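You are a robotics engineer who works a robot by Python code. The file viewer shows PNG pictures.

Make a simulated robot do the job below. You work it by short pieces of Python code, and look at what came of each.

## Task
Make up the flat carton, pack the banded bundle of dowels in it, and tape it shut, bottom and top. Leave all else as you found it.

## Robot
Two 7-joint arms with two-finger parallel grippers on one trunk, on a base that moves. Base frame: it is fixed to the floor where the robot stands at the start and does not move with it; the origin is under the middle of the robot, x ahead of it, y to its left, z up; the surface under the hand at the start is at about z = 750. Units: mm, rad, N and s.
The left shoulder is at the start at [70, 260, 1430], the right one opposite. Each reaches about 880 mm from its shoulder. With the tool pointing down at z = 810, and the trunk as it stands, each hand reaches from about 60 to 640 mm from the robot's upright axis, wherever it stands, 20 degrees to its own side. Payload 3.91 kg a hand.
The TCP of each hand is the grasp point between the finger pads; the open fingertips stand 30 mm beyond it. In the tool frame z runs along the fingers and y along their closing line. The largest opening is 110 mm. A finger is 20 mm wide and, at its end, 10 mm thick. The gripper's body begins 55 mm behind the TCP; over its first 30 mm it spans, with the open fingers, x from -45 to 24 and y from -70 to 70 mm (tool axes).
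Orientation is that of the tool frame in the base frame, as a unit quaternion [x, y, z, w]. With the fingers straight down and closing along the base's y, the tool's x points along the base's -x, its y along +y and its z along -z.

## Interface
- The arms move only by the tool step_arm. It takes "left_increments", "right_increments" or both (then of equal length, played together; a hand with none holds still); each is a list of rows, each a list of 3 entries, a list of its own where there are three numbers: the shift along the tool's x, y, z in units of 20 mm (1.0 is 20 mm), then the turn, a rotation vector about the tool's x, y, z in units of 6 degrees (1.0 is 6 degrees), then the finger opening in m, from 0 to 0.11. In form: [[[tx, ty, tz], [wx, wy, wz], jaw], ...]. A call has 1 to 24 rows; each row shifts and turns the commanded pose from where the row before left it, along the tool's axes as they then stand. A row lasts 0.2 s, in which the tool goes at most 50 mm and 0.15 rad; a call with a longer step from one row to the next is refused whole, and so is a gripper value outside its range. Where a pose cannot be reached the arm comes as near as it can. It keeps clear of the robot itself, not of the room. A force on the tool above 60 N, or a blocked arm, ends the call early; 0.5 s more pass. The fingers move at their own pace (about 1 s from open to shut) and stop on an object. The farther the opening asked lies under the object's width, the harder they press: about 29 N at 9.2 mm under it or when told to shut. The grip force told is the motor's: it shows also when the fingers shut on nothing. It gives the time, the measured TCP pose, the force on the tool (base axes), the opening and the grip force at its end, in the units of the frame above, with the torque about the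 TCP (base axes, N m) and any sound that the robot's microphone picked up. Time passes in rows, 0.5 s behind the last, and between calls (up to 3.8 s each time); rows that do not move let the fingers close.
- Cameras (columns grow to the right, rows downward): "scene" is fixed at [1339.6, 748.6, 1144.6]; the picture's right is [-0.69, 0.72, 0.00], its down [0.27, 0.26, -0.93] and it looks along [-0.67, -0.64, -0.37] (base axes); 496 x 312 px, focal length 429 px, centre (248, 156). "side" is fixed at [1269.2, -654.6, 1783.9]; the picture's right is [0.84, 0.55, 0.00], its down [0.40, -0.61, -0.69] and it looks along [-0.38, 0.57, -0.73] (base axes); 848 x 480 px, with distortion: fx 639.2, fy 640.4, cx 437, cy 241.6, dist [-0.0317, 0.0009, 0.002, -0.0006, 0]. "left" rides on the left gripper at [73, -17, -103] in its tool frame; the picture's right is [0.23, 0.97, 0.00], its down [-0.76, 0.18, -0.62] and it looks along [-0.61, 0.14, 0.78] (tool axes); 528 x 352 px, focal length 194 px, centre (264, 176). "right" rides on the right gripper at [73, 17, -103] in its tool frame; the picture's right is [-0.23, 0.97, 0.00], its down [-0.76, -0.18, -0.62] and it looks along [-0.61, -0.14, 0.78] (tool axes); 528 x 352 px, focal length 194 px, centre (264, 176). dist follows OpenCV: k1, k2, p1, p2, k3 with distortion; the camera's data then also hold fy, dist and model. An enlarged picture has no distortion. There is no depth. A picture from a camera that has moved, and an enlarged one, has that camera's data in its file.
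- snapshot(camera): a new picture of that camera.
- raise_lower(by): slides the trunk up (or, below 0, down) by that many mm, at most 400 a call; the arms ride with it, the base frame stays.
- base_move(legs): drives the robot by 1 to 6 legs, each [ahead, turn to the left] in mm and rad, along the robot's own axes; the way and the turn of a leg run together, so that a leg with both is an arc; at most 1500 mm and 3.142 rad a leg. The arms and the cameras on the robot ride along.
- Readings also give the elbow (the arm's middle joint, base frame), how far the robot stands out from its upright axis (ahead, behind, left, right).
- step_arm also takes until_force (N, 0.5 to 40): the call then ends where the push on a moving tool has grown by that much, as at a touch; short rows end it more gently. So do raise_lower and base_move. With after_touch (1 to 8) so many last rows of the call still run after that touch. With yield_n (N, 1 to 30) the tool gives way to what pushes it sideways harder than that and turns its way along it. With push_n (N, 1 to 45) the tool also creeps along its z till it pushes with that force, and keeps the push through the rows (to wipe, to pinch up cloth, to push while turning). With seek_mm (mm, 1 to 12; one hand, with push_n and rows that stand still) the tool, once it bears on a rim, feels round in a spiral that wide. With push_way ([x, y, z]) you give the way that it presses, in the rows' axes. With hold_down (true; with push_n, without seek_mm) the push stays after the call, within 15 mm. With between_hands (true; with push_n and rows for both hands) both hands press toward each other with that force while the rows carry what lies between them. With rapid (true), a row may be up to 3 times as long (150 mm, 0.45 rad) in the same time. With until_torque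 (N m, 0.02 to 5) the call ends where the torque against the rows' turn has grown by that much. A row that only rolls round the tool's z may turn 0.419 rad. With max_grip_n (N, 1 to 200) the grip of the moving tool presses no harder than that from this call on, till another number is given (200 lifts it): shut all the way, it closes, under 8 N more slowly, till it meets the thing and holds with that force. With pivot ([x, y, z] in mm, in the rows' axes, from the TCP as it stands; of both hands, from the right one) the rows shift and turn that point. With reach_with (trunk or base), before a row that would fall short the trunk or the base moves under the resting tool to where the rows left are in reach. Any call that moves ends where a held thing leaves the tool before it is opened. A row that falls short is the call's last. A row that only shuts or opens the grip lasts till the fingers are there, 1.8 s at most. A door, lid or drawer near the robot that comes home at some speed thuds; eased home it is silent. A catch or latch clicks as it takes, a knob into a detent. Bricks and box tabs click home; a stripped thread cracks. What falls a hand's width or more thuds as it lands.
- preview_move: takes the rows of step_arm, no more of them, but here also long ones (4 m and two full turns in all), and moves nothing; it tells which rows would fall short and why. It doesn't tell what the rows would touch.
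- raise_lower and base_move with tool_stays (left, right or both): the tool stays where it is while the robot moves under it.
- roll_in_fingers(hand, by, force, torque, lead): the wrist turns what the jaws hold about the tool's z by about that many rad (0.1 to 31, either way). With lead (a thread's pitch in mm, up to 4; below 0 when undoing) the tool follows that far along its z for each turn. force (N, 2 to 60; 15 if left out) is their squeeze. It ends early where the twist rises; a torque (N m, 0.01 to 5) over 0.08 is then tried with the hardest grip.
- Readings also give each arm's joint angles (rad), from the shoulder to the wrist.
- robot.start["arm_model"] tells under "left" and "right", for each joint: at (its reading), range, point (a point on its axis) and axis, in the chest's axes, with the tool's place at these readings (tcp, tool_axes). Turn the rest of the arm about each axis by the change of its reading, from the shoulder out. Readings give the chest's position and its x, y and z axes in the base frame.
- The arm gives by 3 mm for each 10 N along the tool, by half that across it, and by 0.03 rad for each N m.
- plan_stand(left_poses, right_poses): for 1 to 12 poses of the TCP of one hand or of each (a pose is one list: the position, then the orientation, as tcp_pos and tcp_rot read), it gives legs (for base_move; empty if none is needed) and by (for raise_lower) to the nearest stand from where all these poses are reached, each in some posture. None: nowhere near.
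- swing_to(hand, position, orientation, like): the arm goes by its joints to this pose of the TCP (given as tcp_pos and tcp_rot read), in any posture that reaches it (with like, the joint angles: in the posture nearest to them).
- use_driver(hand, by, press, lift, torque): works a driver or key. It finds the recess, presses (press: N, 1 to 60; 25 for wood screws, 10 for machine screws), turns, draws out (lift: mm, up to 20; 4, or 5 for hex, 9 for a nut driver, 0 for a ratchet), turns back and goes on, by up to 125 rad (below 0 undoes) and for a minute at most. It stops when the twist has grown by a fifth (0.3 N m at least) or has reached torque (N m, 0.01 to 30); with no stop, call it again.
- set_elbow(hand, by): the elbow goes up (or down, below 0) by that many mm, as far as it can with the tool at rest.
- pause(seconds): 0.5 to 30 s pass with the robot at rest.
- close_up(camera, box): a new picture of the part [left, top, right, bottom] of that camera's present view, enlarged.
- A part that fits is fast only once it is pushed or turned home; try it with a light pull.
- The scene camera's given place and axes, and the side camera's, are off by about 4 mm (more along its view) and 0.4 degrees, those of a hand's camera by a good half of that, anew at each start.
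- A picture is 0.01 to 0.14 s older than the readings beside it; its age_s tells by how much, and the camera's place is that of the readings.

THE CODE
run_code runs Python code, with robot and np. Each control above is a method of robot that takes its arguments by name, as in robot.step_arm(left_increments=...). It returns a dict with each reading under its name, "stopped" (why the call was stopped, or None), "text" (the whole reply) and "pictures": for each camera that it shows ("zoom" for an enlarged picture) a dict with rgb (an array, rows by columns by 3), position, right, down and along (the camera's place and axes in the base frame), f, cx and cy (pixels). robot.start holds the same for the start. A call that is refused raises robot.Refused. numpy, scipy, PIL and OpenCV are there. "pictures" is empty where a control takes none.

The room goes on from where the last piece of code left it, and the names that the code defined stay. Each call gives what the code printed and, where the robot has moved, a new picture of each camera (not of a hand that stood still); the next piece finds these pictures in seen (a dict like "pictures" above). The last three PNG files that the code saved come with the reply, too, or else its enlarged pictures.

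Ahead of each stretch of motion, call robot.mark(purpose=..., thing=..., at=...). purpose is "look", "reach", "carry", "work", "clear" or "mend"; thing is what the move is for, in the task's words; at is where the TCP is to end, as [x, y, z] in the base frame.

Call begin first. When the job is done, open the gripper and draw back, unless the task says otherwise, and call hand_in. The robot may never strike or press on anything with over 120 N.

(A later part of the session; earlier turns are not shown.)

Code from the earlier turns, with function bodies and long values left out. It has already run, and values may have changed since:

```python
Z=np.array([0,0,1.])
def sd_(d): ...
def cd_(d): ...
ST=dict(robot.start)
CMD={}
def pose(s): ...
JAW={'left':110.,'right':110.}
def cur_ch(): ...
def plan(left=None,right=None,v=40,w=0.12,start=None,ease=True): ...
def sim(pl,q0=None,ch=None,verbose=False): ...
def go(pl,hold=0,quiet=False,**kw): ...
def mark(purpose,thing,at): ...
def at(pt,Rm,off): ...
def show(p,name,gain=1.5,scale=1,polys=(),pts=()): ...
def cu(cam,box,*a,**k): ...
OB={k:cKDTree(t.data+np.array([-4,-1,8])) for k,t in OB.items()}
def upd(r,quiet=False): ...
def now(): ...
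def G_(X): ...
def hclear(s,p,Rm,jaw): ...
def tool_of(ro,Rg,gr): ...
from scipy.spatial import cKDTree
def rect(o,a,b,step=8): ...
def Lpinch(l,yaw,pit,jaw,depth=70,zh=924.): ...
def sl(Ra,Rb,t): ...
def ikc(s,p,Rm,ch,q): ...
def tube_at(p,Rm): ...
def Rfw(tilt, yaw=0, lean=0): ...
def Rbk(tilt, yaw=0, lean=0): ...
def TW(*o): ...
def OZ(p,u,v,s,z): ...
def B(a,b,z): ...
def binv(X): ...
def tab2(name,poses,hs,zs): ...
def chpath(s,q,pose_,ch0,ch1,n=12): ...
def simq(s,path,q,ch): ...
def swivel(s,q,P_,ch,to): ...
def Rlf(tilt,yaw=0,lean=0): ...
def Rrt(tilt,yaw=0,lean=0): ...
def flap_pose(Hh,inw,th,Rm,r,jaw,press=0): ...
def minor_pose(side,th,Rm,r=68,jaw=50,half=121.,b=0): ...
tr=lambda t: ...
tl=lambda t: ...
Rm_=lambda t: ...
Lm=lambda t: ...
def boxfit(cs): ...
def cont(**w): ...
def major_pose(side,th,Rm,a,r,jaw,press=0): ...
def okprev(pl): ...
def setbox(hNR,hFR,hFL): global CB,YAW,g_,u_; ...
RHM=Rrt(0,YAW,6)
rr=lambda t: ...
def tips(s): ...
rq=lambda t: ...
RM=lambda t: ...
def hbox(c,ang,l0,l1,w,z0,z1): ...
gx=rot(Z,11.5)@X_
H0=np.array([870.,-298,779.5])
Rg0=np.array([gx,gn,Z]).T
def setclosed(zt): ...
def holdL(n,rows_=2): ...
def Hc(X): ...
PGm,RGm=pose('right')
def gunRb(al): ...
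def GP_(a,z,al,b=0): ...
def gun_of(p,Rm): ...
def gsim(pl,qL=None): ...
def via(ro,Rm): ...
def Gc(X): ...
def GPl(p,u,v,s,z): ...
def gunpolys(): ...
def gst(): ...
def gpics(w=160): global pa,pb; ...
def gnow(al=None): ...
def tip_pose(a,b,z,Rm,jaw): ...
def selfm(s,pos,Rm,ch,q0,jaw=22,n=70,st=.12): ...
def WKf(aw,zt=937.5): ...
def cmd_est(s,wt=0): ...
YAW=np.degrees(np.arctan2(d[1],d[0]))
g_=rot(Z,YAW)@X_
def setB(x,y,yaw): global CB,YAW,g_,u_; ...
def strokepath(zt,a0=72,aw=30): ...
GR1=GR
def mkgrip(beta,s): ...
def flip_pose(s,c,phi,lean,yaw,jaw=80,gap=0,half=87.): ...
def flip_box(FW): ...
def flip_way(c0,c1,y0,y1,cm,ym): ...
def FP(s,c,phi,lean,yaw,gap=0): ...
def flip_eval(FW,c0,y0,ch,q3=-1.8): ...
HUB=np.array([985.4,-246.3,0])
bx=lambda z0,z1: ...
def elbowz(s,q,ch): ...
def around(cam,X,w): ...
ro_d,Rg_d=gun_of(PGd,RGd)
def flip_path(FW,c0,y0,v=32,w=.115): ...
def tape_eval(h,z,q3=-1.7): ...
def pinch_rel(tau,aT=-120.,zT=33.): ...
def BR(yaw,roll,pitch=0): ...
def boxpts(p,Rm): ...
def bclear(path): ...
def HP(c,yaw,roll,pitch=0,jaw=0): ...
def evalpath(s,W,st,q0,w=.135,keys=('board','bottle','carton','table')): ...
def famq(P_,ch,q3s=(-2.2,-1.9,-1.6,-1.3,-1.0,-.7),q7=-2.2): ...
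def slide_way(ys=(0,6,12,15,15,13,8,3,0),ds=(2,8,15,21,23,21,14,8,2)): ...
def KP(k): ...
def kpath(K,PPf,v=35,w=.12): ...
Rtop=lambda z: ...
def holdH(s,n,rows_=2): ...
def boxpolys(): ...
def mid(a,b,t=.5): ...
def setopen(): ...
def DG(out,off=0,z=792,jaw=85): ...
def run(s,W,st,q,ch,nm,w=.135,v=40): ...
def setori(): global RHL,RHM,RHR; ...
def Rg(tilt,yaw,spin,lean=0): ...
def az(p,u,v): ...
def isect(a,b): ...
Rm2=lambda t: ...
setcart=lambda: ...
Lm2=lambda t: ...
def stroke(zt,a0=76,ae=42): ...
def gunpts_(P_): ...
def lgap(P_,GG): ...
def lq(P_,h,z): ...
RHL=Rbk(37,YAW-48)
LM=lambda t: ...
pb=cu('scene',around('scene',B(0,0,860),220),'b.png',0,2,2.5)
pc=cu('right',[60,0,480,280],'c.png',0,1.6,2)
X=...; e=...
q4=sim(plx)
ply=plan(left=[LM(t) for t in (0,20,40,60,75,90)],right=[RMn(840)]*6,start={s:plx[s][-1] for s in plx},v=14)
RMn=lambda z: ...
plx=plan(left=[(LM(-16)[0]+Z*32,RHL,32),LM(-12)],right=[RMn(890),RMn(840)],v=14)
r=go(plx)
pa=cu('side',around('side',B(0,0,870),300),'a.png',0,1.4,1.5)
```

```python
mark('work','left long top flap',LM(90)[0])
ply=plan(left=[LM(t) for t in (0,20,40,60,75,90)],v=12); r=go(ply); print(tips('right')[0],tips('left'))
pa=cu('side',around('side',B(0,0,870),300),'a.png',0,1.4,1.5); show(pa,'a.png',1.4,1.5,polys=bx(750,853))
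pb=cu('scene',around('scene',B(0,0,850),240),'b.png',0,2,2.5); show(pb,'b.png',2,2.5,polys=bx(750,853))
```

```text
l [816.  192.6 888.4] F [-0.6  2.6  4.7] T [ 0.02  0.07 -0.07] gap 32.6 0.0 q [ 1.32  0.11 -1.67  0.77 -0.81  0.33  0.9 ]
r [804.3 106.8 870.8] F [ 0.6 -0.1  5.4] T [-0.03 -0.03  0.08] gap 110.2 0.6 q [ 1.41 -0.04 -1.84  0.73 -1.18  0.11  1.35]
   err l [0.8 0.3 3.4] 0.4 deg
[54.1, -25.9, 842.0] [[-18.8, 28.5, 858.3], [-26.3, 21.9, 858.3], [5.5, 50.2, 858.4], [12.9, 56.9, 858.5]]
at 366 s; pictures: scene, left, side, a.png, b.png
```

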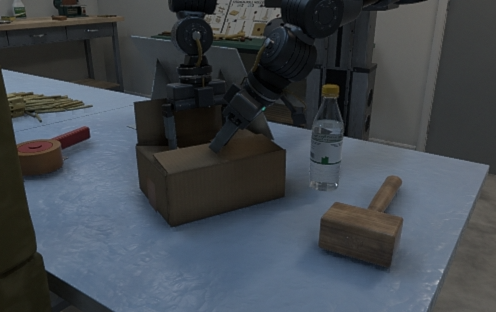

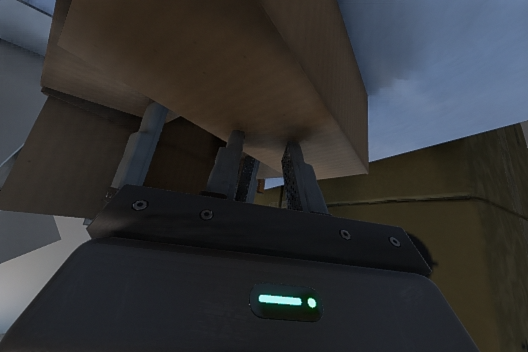

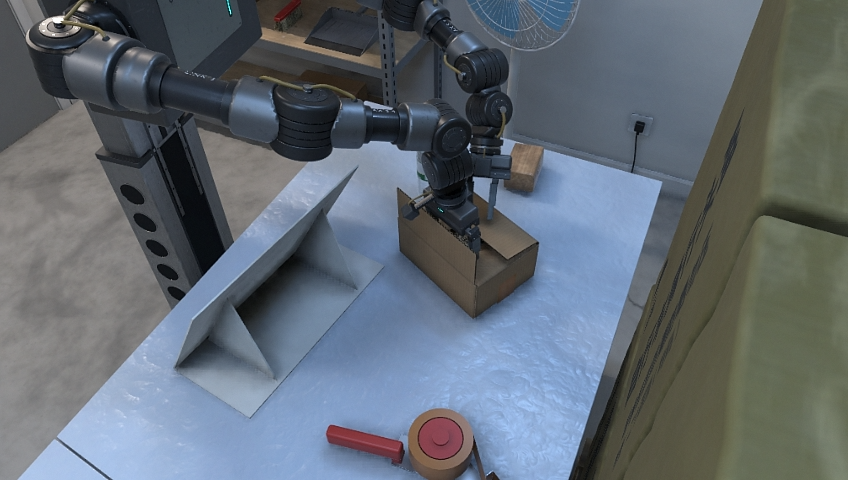

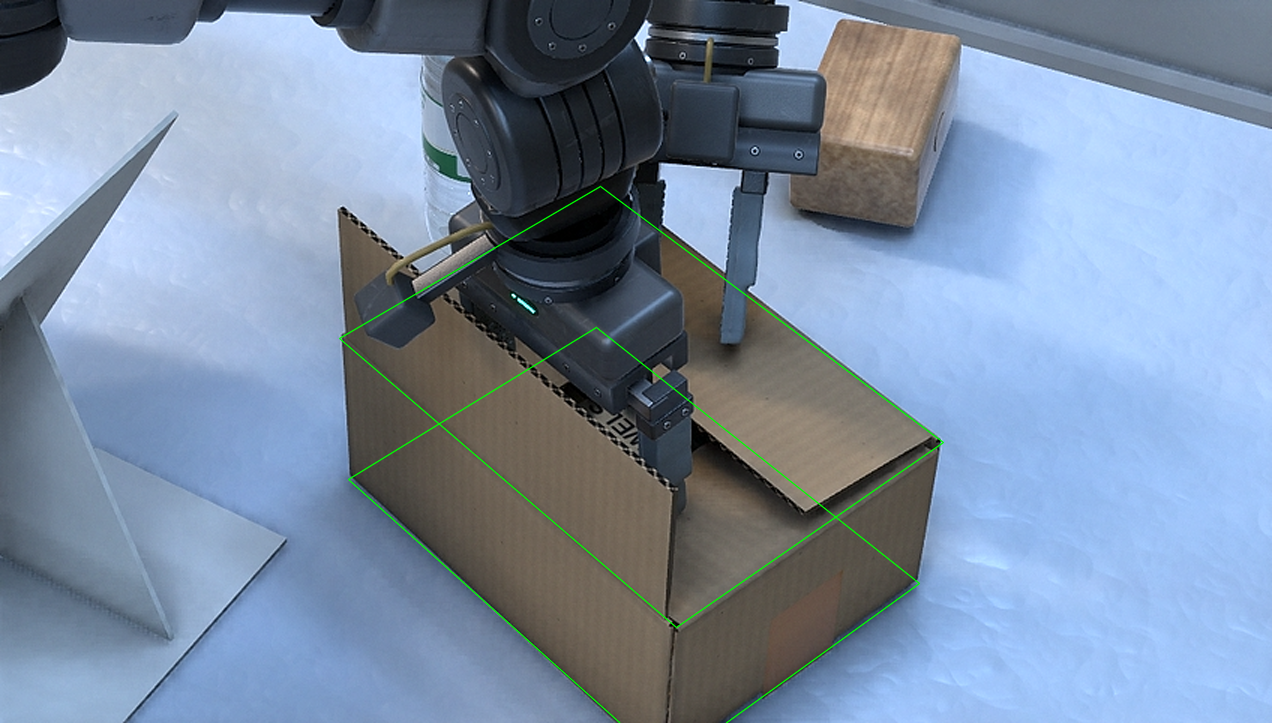

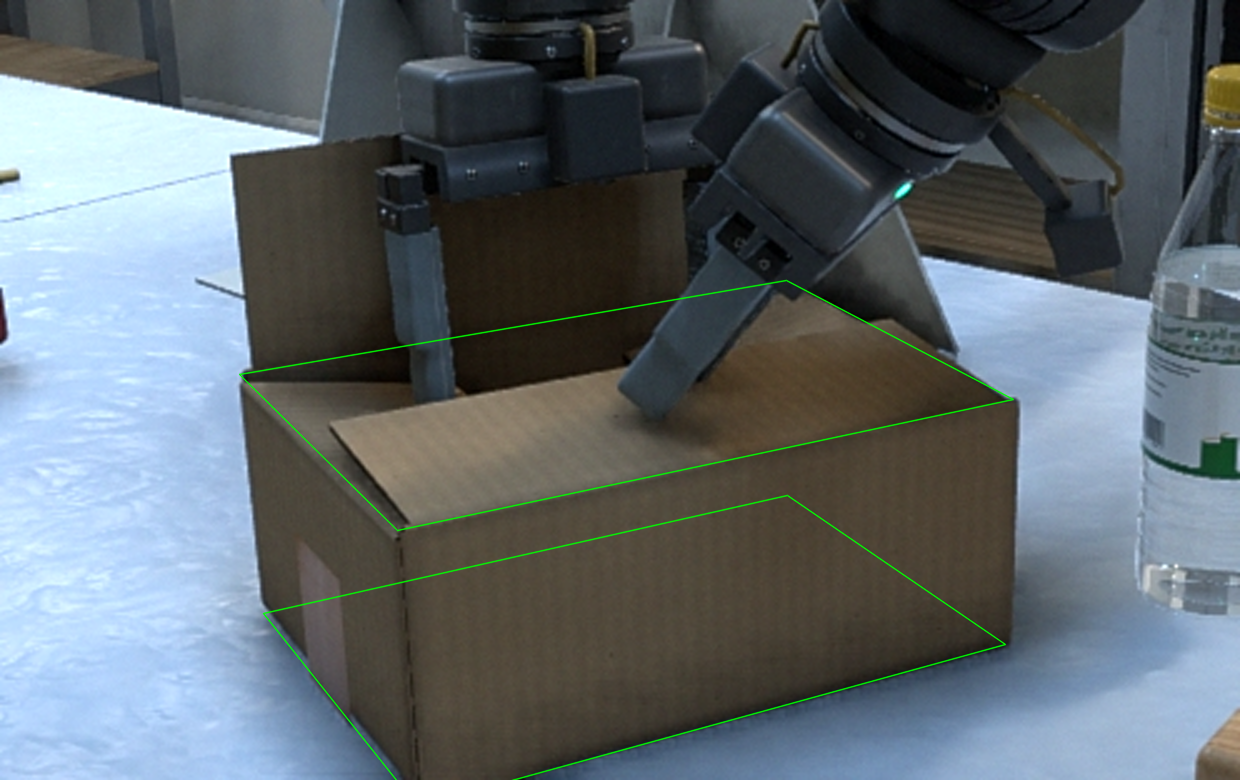

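```python
RHR=Rrt(0,YAW,40); RM=lambda t: major_pose(-1,t,RHR,0,rq(t),60)
cL=CMD['left']; Ld=(cL[0]-Z*4,cL[1],32)
Rx=Rrt(0,YAW,22)
WR=[RMn(900),(at(B(0,-58,960),Rx,[0,0,30]),Rx,85),(RM(-18)[0]+Z*36,RHR,62),RM(-10)]
pl=plan(right=WR,left=[Ld]*4,start={s:CMD[s] for s in CMD},v=25); qq=sim(pl,verbose=False)
OB['carton']=cKDTree(rect(B(-117,-85.5,750),g_*234,Z*189)); print([hclear('right',*p)['carton'] for p in pl['right']])
pl2=plan(right=[RM(t) for t in (0,20,40,60,75,91)],start={'right':RM(-10)},v=12); sim(pl2,q0=qq)
mark('reach','right long top flap',RM(-10)[0]); r=go(pl)
if not r['stopped']:
    mark('work','right long top flap',RM(90)[0]); r=go(plan(right=[RM(t) for t in (0,20,40,60,75,91)],v=12)); print(tips('right'),tips('left'))
pa=cu('side',around('side',B(0,0,860),280),'a.png',0,1.4,1.5); show(pa,'a.png',1.4,1.5,polys=bx(750,853))
pb=cu('scene',around('scene',B(0,0,850),240),'b.png',0,2,2.5); show(pb,'b.png',2,2.5,polys=bx(750,853))
```

```text
sim left 11 rows err 0 margin 0.50 {'board': 199, 'bottle': 68, 'mallet': 134, 'carton': -19, 'dowels': 268, 'table': 103} end [ 1.3   0.09 -1.68  0.73 -0.8   0.35  0.89]
sim right 11 rows err 0 margin 0.20 {'board': 64, 'bottle': 165, 'mallet': 274, 'carton': 17, 'dowels': 218, 'table': 102} end [ 1.26  0.68 -1.49  1.69 -0.77 -0.17  1.38]
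   arm-arm 43
[12, 16, 28, 31, 31, 28, 24, 20, 33, 35, 23, 17]
sim right 11 rows err 0 margin 0.69 {'board': 66, 'bottle': 186, 'mallet': 278, 'carton': -14, 'dowels': 244, 'table': 106} end [ 1.19  0.44 -1.54  1.36 -0.67 -0.14  1.27]
   arm-arm 39
l [814.  191.8 885.3] F [1.  1.1 3.6] T [0.   0.02 0.01] gap 33.0 0.1 q [ 1.31  0.11 -1.67  0.76 -0.81  0.33  0.9 ]
r [780.3  22.3 946.7] F [-0.8  0.1  0. ] T [ 0.    0.03 -0.03] gap 61.4 0.2 q [ 1.27  0.68 -1.5   1.69 -0.77 -0.17  1.39]
   err l [-1.2 -0.5  4.3] 0.2 deg
   err r [-0.5  1.  -1. ] 0.4 deg
l [813.7 191.6 885.5] F [-0.7  1.9  3.9] T [-0.08  0.08  0.01] gap 33.0 0.0 q [ 1.31  0.11 -1.67  0.76 -0.81  0.33  0.9 ]
r [803.   97.8 888.7] F [-0.4 -2.   5.4] T [ 0.   -0.02  0.03] gap 61.6 0.9 q [ 1.2   0.45 -1.55  1.37 -0.66 -0.14  1.28]
   err r [0.3 0.1 5.1] 0.4 deg
[[31.1, -36.2, 859.4], [41.1, -36.2, 859.4], [-30.5, -36.2, 859.3], [-40.5, -36.2, 859.3]] [[-20.8, 26.7, 855.5], [-28.3, 20.0, 855.5], [3.7, 48.7, 855.5], [11.1, 55.4, 855.6]]
at 371 s; pictures: scene, right, left, side, a.png, b.png
```

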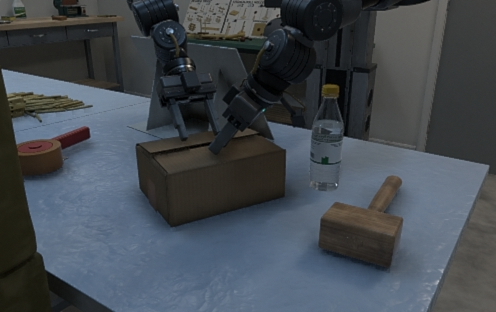

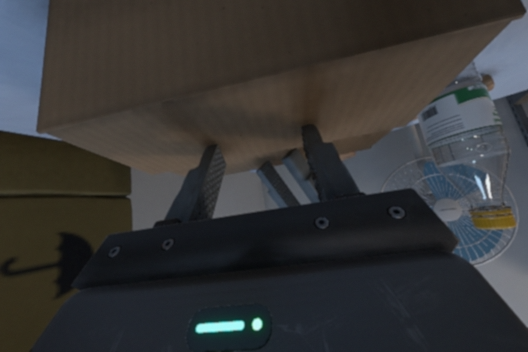

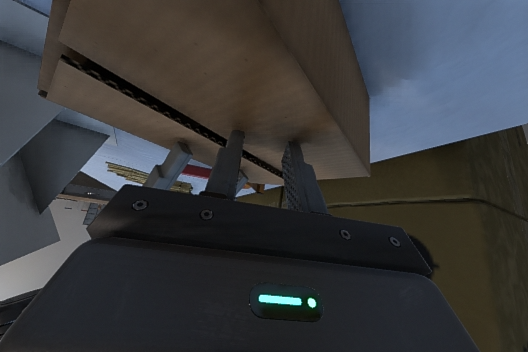

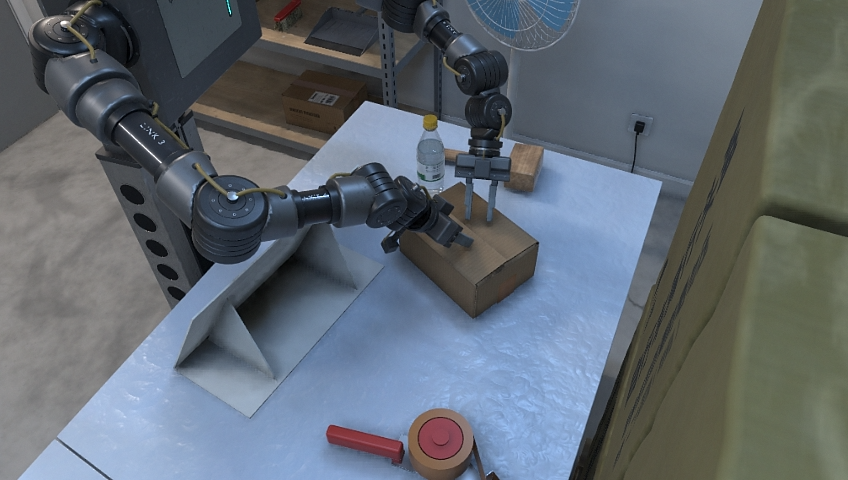

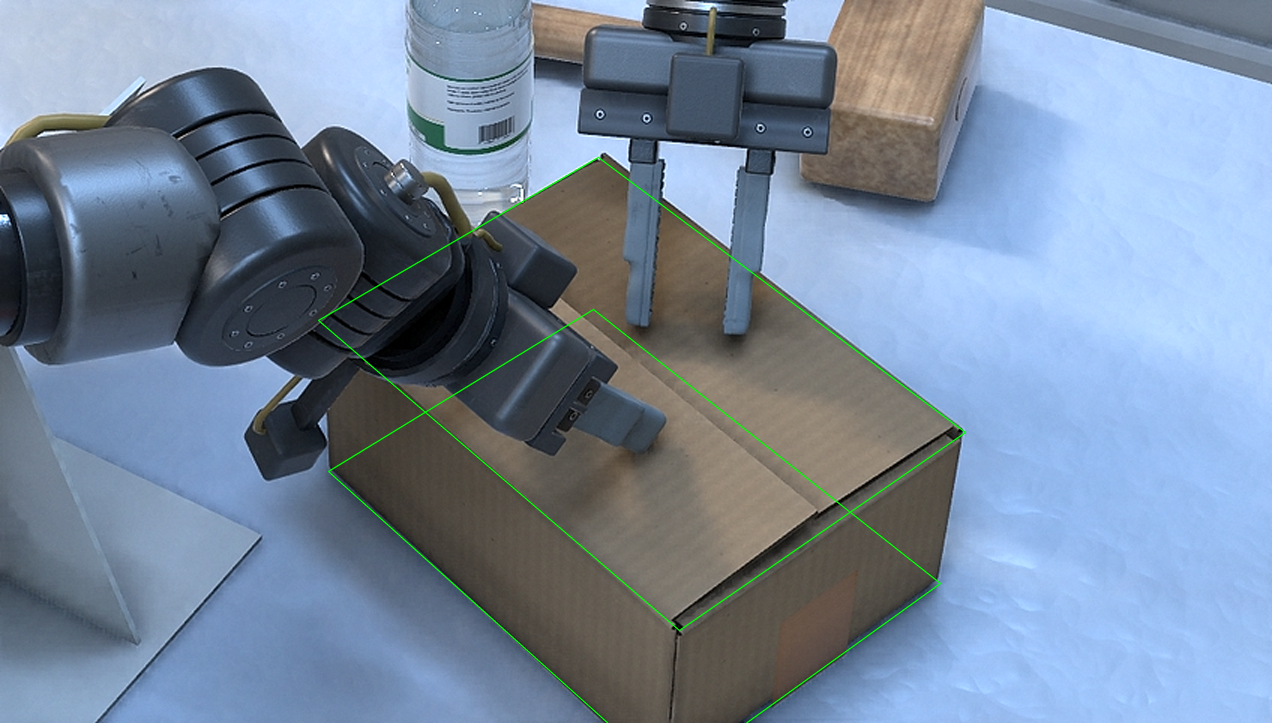

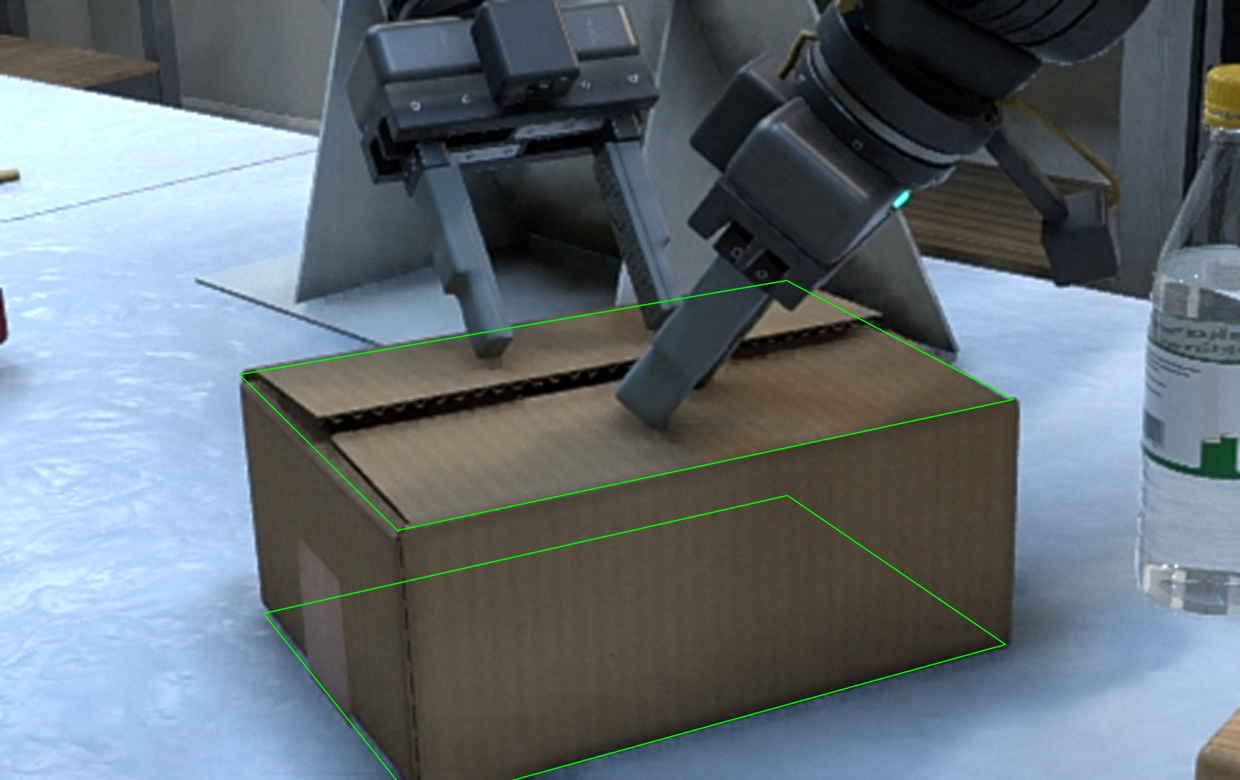

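```python
zt=855.; setclosed(zt)
cL=CMD['left']; cR=CMD['right']; offL=cL[0]-pose('left')[0]; print(offL)
R1=tip_pose(16,-38,zt-6,RHR,48); R2=tip_pose(32,-40,zt-6,RHR,36)
L1=tip_pose(-8,36,zt+4,RHL,34); L2=tip_pose(-12,14,zt+6,RHL,38); L3=tip_pose(-13,2,zt+3,RHL,38); L4=tip_pose(-13,1,zt-4,RHL,38)
pl=plan(left=[L1,L2,L3,L4],right=[R1,R2,R2,R2],start={s:CMD[s] for s in CMD},v=9); sim(pl)
mark('work','long top flaps',L4[0]); r=go(pl); print(tips('right'),tips('left'))
pa=cu('side',around('side',B(0,0,860),280),'a.png',0,1.4,1.5); show(pa,'a.png',1.4,1.5,polys=bx(750,853))
pb=cu('scene',around('scene',B(0,0,850),200),'b.png',0,2,2.5)
```

```text
[ 1.513  0.739 -4.523]
sim left 8 rows err 0 margin 0.50 {'board': 164, 'bottle': 57, 'mallet': 136, 'carton': 0, 'dowels': 267, 'table': 103} end [ 1.28  0.11 -1.63  0.89 -0.8   0.22  0.96]
sim right 8 rows err 0 margin 0.81 {'board': 67, 'bottle': 192, 'mallet': 280, 'carton': -4, 'dowels': 224, 'table': 101} end [ 1.21  0.43 -1.56  1.23 -0.65 -0.04  1.22]
   arm-arm 24
l [799.1 156.7 885.3] F [-0.9  1.9  2.9] T [ 0.1  -0.05  0.03] gap 37.6 0.3 q [ 1.28  0.12 -1.62  0.91 -0.8   0.2   0.96]
r [831.4  87.9 883.3] F [-5.2  0.7  9.2] T [0.13 0.01 0.04] gap 35.3 0.0 q [ 1.21  0.43 -1.55  1.24 -0.66 -0.04  1.21]
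   err l [-0.3 -0.9  4.3] 0.5 deg
   err r [-1.1  2.3  4.9] 0.8 deg
[[47.6, -37.6, 853.9], [57.6, -37.5, 853.8], [12.3, -37.9, 854.1], [2.3, -38.0, 854.2]] [[-26.9, -12.3, 855.1], [-34.3, -19.0, 855.0], [1.1, 12.9, 855.5], [8.5, 19.6, 855.5]]
at 373 s; pictures: scene, right, left, side, a.png, b.png
```

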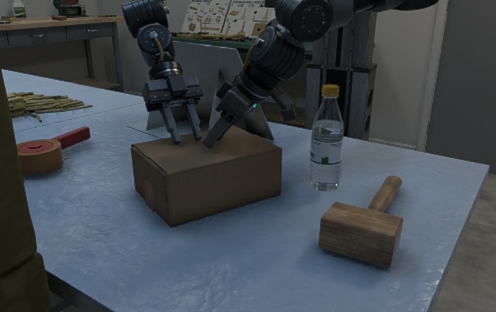

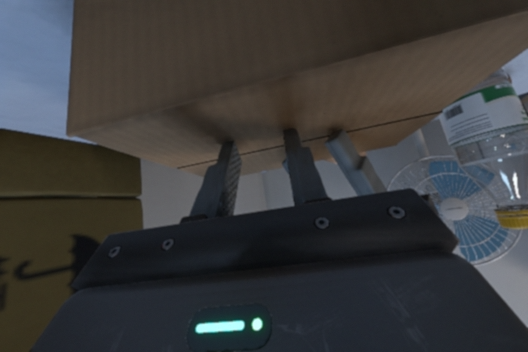

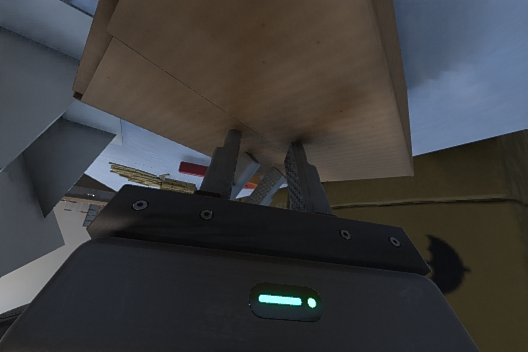

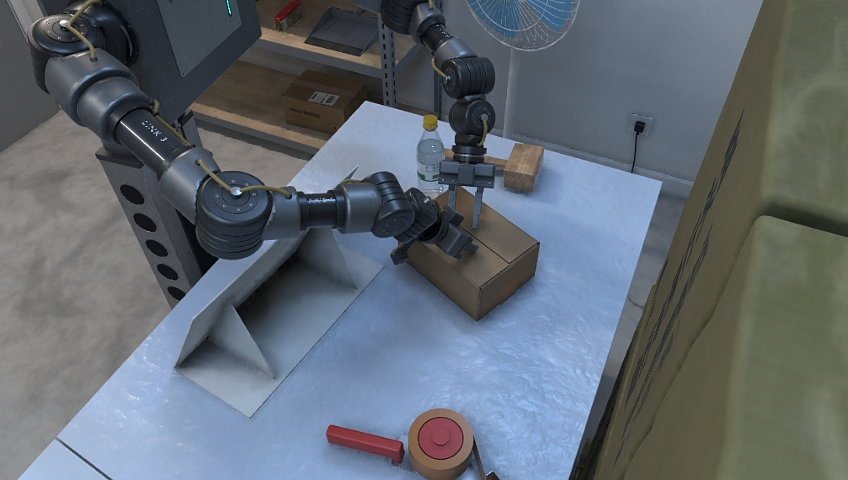

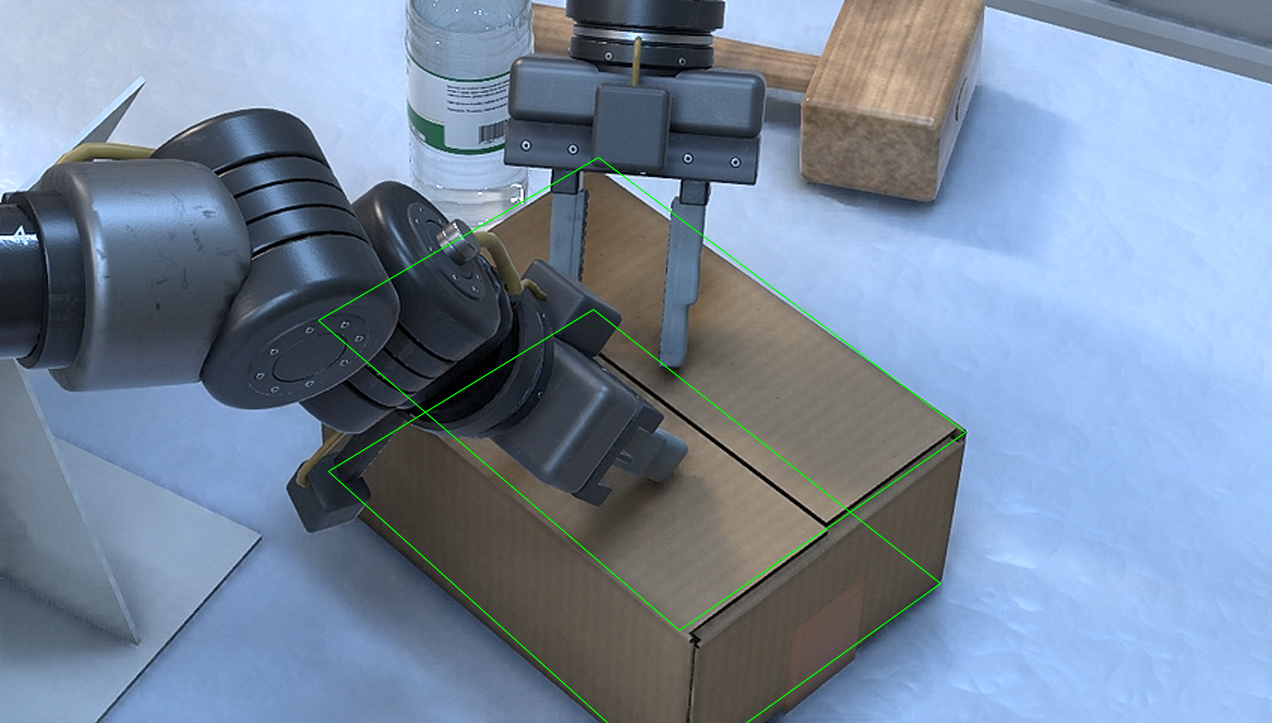

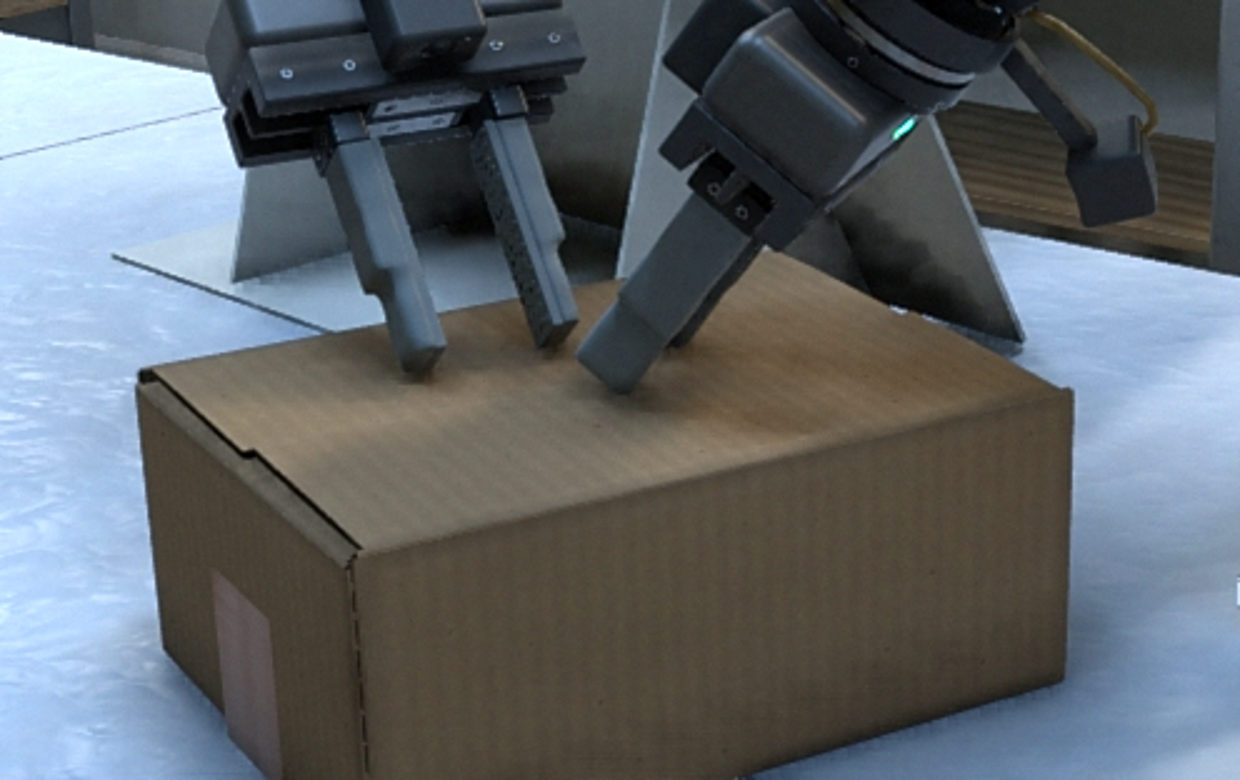

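```python
r=holdH('left',14,3)
print(GR1[0],HUB,Hc,H0,Rg0.round(3))
ro0=H0+gx*33-Rg0@GR1[0]; ro0[2]=779.2; print('home roller',ro0,gun_of(PGm,RGm)[0])
ro0=gun_of(PGm,RGm)[0]; Rgm=gun_of(PGm,RGm)[1]
hub_g=Rgm.T@(np.array([985.4,-246.3,779.2])-ro0); h_g=Rgm.T@(H0-ro0); print(hub_g,h_g)
tt=np.linspace(0,360,37)
def gunover(ro,Rg_): return [[ro+Rg_@(hub_g+[56*cd_(a),56*sd_(a),24]) for a in tt],[ro+Rg_@(h_g+[x,y,15]) for x,y in ((-55,-11),(55,-11),(55,11),(-55,11))]]
pg=cu('side',around('side',[960,-280,790],220),'a.png',0,1.3,1.5); show(pg,'a.png',1.3,1.5,polys=gunover(ro_d,Rg_d))
```

```text
l [799.1 156.7 884.6] F [-1.5  2.1 14.3] T [-0.09  0.13 -0.07] gap 37.6 0.8 q [ 1.28  0.12 -1.62  0.9  -0.8   0.21  0.96]
r [831.4  87.8 883.2] F [-4.3  0.8  7.9] T [0.13 0.03 0.03] gap 35.4 0.0 q [ 1.21  0.43 -1.55  1.23 -0.66 -0.04  1.21]
  | left_mean force: [-1.14, 2.15, 9.59] / right_mean force: [-4.01, 1.14, 8.59]
[-196.346   33.354    3.4  ] [ 985.4 -246.3    0. ] <function Hc at 0x7f3c50ce2160> [ 870.  -298.   779.5] [[ 0.98  -0.199  0.   ]
 [ 0.199  0.98   0.   ]
 [ 0.     0.     1.   ]]
home roller [1101.391 -284.96   779.2  ] [1101.054 -283.439  779.7  ]
[-105.928   59.451   -0.5  ] [-229.318   31.796   -0.2  ]
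at 374 s; pictures: scene, side, a.png
```

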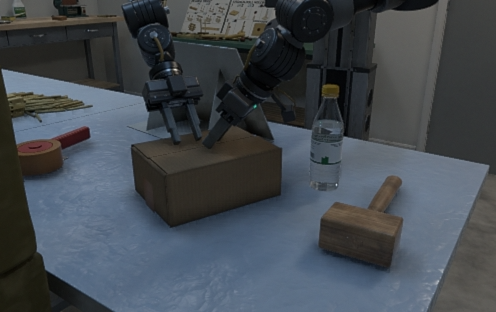

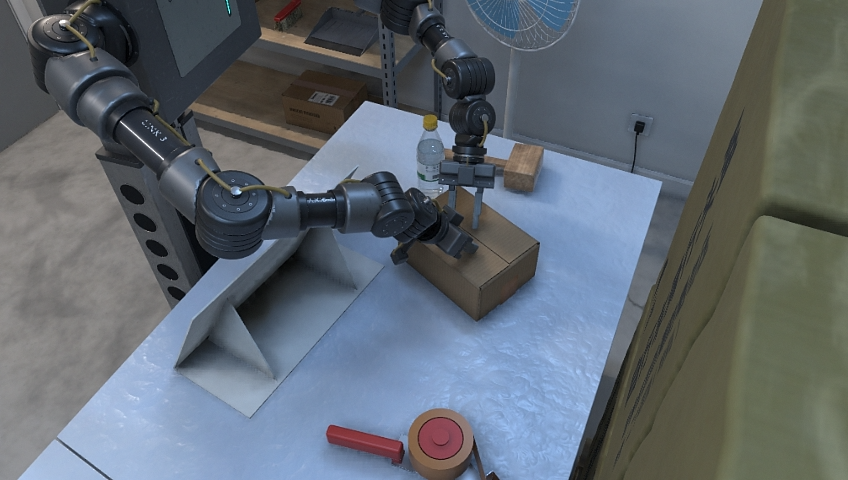

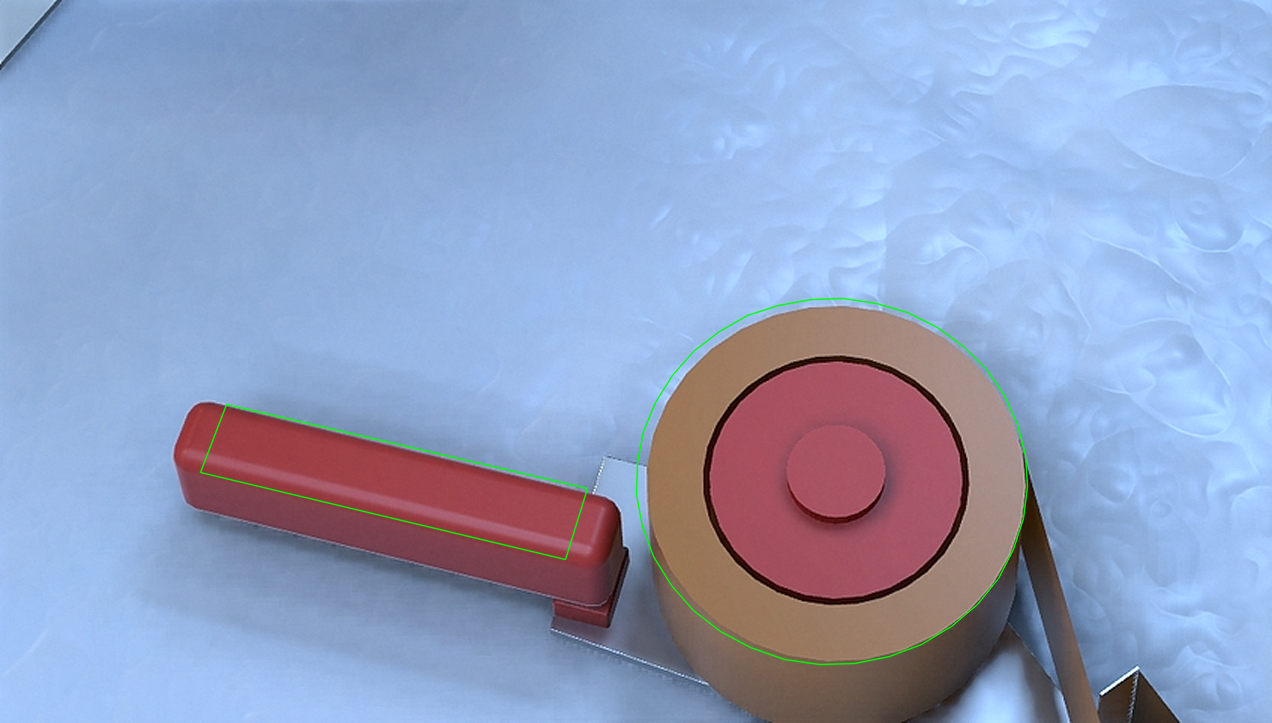

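```python
GR=mkgrip(52,12); ro_e=ro_d+np.array([1.3,0.3,0]); PGn,RGn=tool_of(ro_e,Rg_d,GR); PGn[2]=783; print(PGn)
OB.pop('dowels',None)
cR=cmd_est('right'); cR=CMD['right']
WR=[(pose('right')[0]+[0,-12,35],cR[1],38),(np.array([860,-60,945.]),sl(cR[1],RGn,.35),42),(np.array([890,-240,920.]),sl(cR[1],RGn,.85),46),(PGn+[-6,-2,62],RGn,46)]
pl=plan(right=WR,start={'right':cR},w=.135); qq=sim(pl)
run('right',[(PGn,RGn,40)],WR[-1],qq['right'],cur_ch(),'grasp',v=15)
if okprev(pl):
    mark('reach','tape gun',PGn); r=go(pl); now()
    pc=cu('right',[100,0,430,220],'c.png',0,1.4,2); show(pc,'c.png',1.4,2,polys=gunover(ro_e,Rg_d))
    pa=cu('side',around('side',B(0,0,850),260),'a.png',0,1.4,1.5)
    run('right',[(PGn,RGn,40)],(*pose('right'),46),np.array(ST['right_joint angles']),cur_ch(),'grasp',v=15)
```

```text
[ 908.808 -306.921  783.   ]
sim right 20 rows err 0 margin 0.35 {'board': 70, 'bottle': 228, 'mallet': 306, 'carton': 22, 'table': 67} end [ 1.42  0.95 -2.22  1.36 -0.18 -0.19 -1.22]
   arm-arm 31
  grasp    6 e0 m0.35 st0.05 {'boa': 36, 'bot': 562, 'car': 291, 'mal': 667, 'tab': 5} [ 1.25  0.85 -2.21  1.15 -0.06 -0.13 -1.21]
preview: every row is in reach
l [799.3 156.7 884.6] F [-4.3  2.6 14.9] T [-0.13  0.11 -0.03] gap 37.6 0.7 q [ 1.28  0.11 -1.62  0.89 -0.8   0.21  0.95]
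r [ 904.  -307.6  844.4] F [ 0.   0.7 -0.3] T [-0.02 -0.03  0.  ] gap 44.5 0.1 q [ 1.36  0.97 -2.12  1.36 -0.21 -0.2  -1.26]
   err r [ 1.2  1.3 -0.6] 0.3 deg
{'left': {'board': 163, 'bottle': 58, 'mallet': 163, 'carton': 1, 'table': 105}, 'right': {'board': 67, 'bottle': 561, 'mallet': 673, 'carton': 296, 'table': 66}}
  grasp    6 e0 m0.44 st0.04 {'boa': 34, 'bot': 561, 'car': 291, 'mal': 667, 'tab': 5} [ 1.22  0.86 -2.12  1.16 -0.1  -0.13 -1.26]
at 379 s; pictures: scene, right, side, c.png, a.png
```

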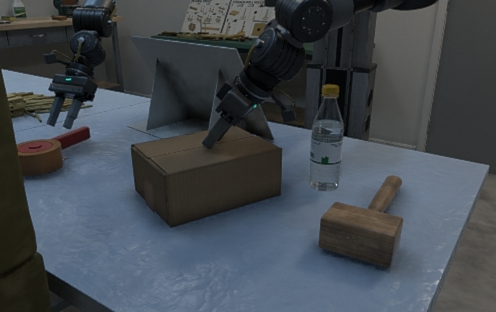

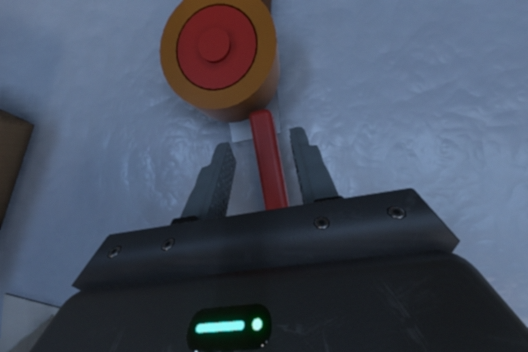

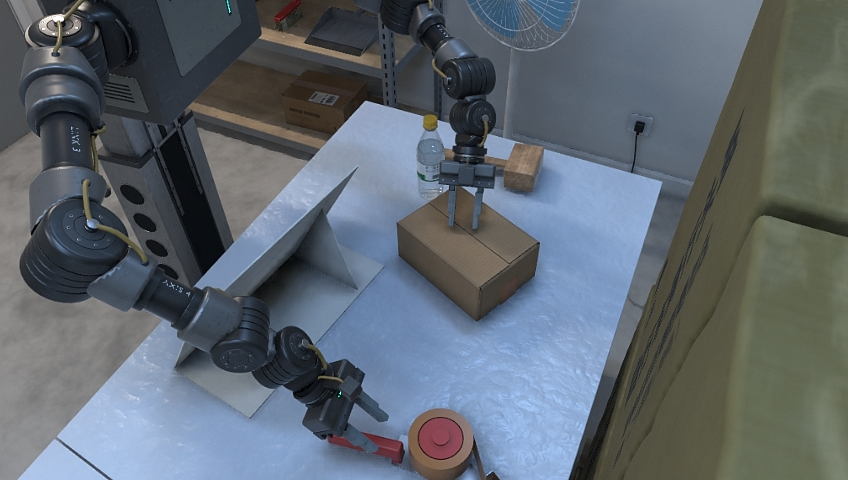

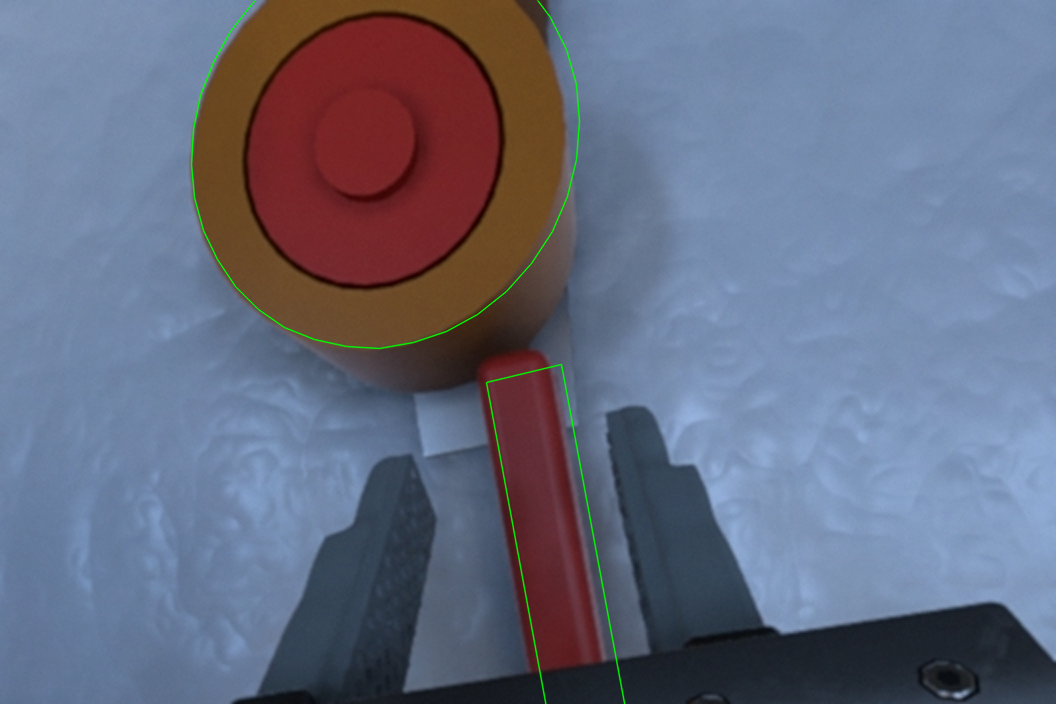

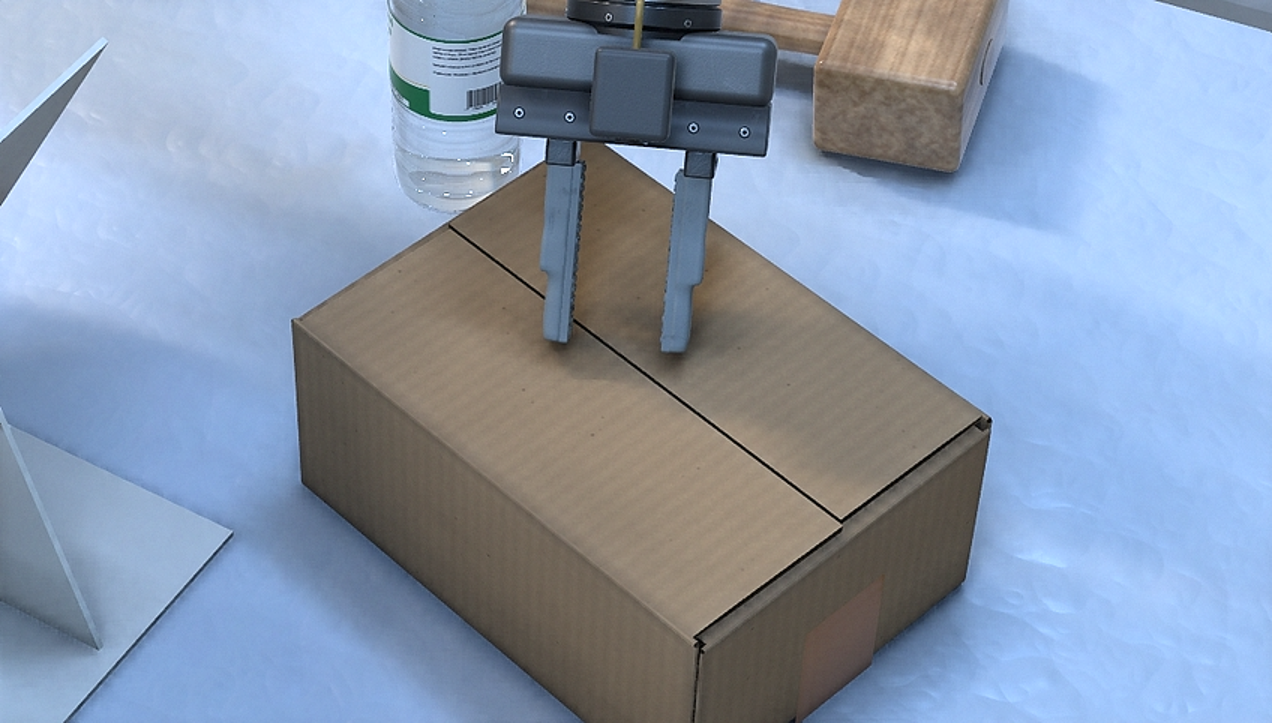

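```python
PGn2=PGn+Rg_d[:,1]*1.5
r=go(plan(right=[(PGn2,RGn,38)],v=20)); now()
r=robot.step_arm(right_increments=[[[0,0,0],[0,0,0],0.]]); upd(r); JAW['right']=0
setbox(OZ(pa,294,321,1.5,853.3),OZ(pa,699,643,1.5,853.3),OZ(pa,990,420,1.5,853.3))
s1,s2=OZ(pa,449,225,1.5,855),OZ(pa,841,523,1.5,855); print(binv(s1),binv(s2))
pg=cu('side',around('side',[960,-280,790],220),'b.png',0,1.3,1.5); show(pg,'b.png',1.3,1.5,polys=gunover(*gun_of(*pose('right'))))
pc=cu('right',[60,0,430,246],'c.png',0,1.4,2); show(pc,'c.png',1.4,2,polys=gunover(*gun_of(*pose('right')))); gRef=pc
```

```text
l [799.3 156.7 884.6] F [-3.6  2.9 13.8] T [-0.09  0.1  -0.06] gap 37.6 0.8 q [ 1.28  0.11 -1.62  0.89 -0.8   0.21  0.95]
r [ 908.7 -304.3  781.8] F [-0.9 -0.5 -0.1] T [ 0.05 -0.02  0.02] gap 38.5 0.1 q [ 1.21  0.86 -2.1   1.16 -0.11 -0.14 -1.27]
   err r [ 0.4  1.2 -1.2] 0.2 deg
{'left': {'board': 163, 'bottle': 58, 'mallet': 163, 'carton': 2, 'table': 105}, 'right': {'board': 34, 'bottle': 560, 'mallet': 665, 'carton': 288, 'table': 4}}
l [799.3 156.7 884.6] F [-3.5  2.2 14.4] T [-0.07  0.1  -0.04] gap 37.6 0.5 q [ 1.28  0.11 -1.62  0.89 -0.8   0.21  0.95]
r [ 909.1 -304.3  783.2] F [ 1.2 -0.7  0.7] T [-0.07  0.16 -0.05] gap 21.9 29.0 q [ 1.21  0.86 -2.1   1.16 -0.11 -0.14 -1.27]
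  | left_mean force: [-4.0, 2.75, 14.02] / right_mean force: [0.09, -0.2, 0.05]
box [819.8 138.8   0. ] yaw -13.8 short yaw -13.3 L 241.4 W 172.7
[-117.9    1.1  855. ] [117.6  -1.7 855. ]
at 381 s; pictures: scene, right, side, b.png, c.png
```

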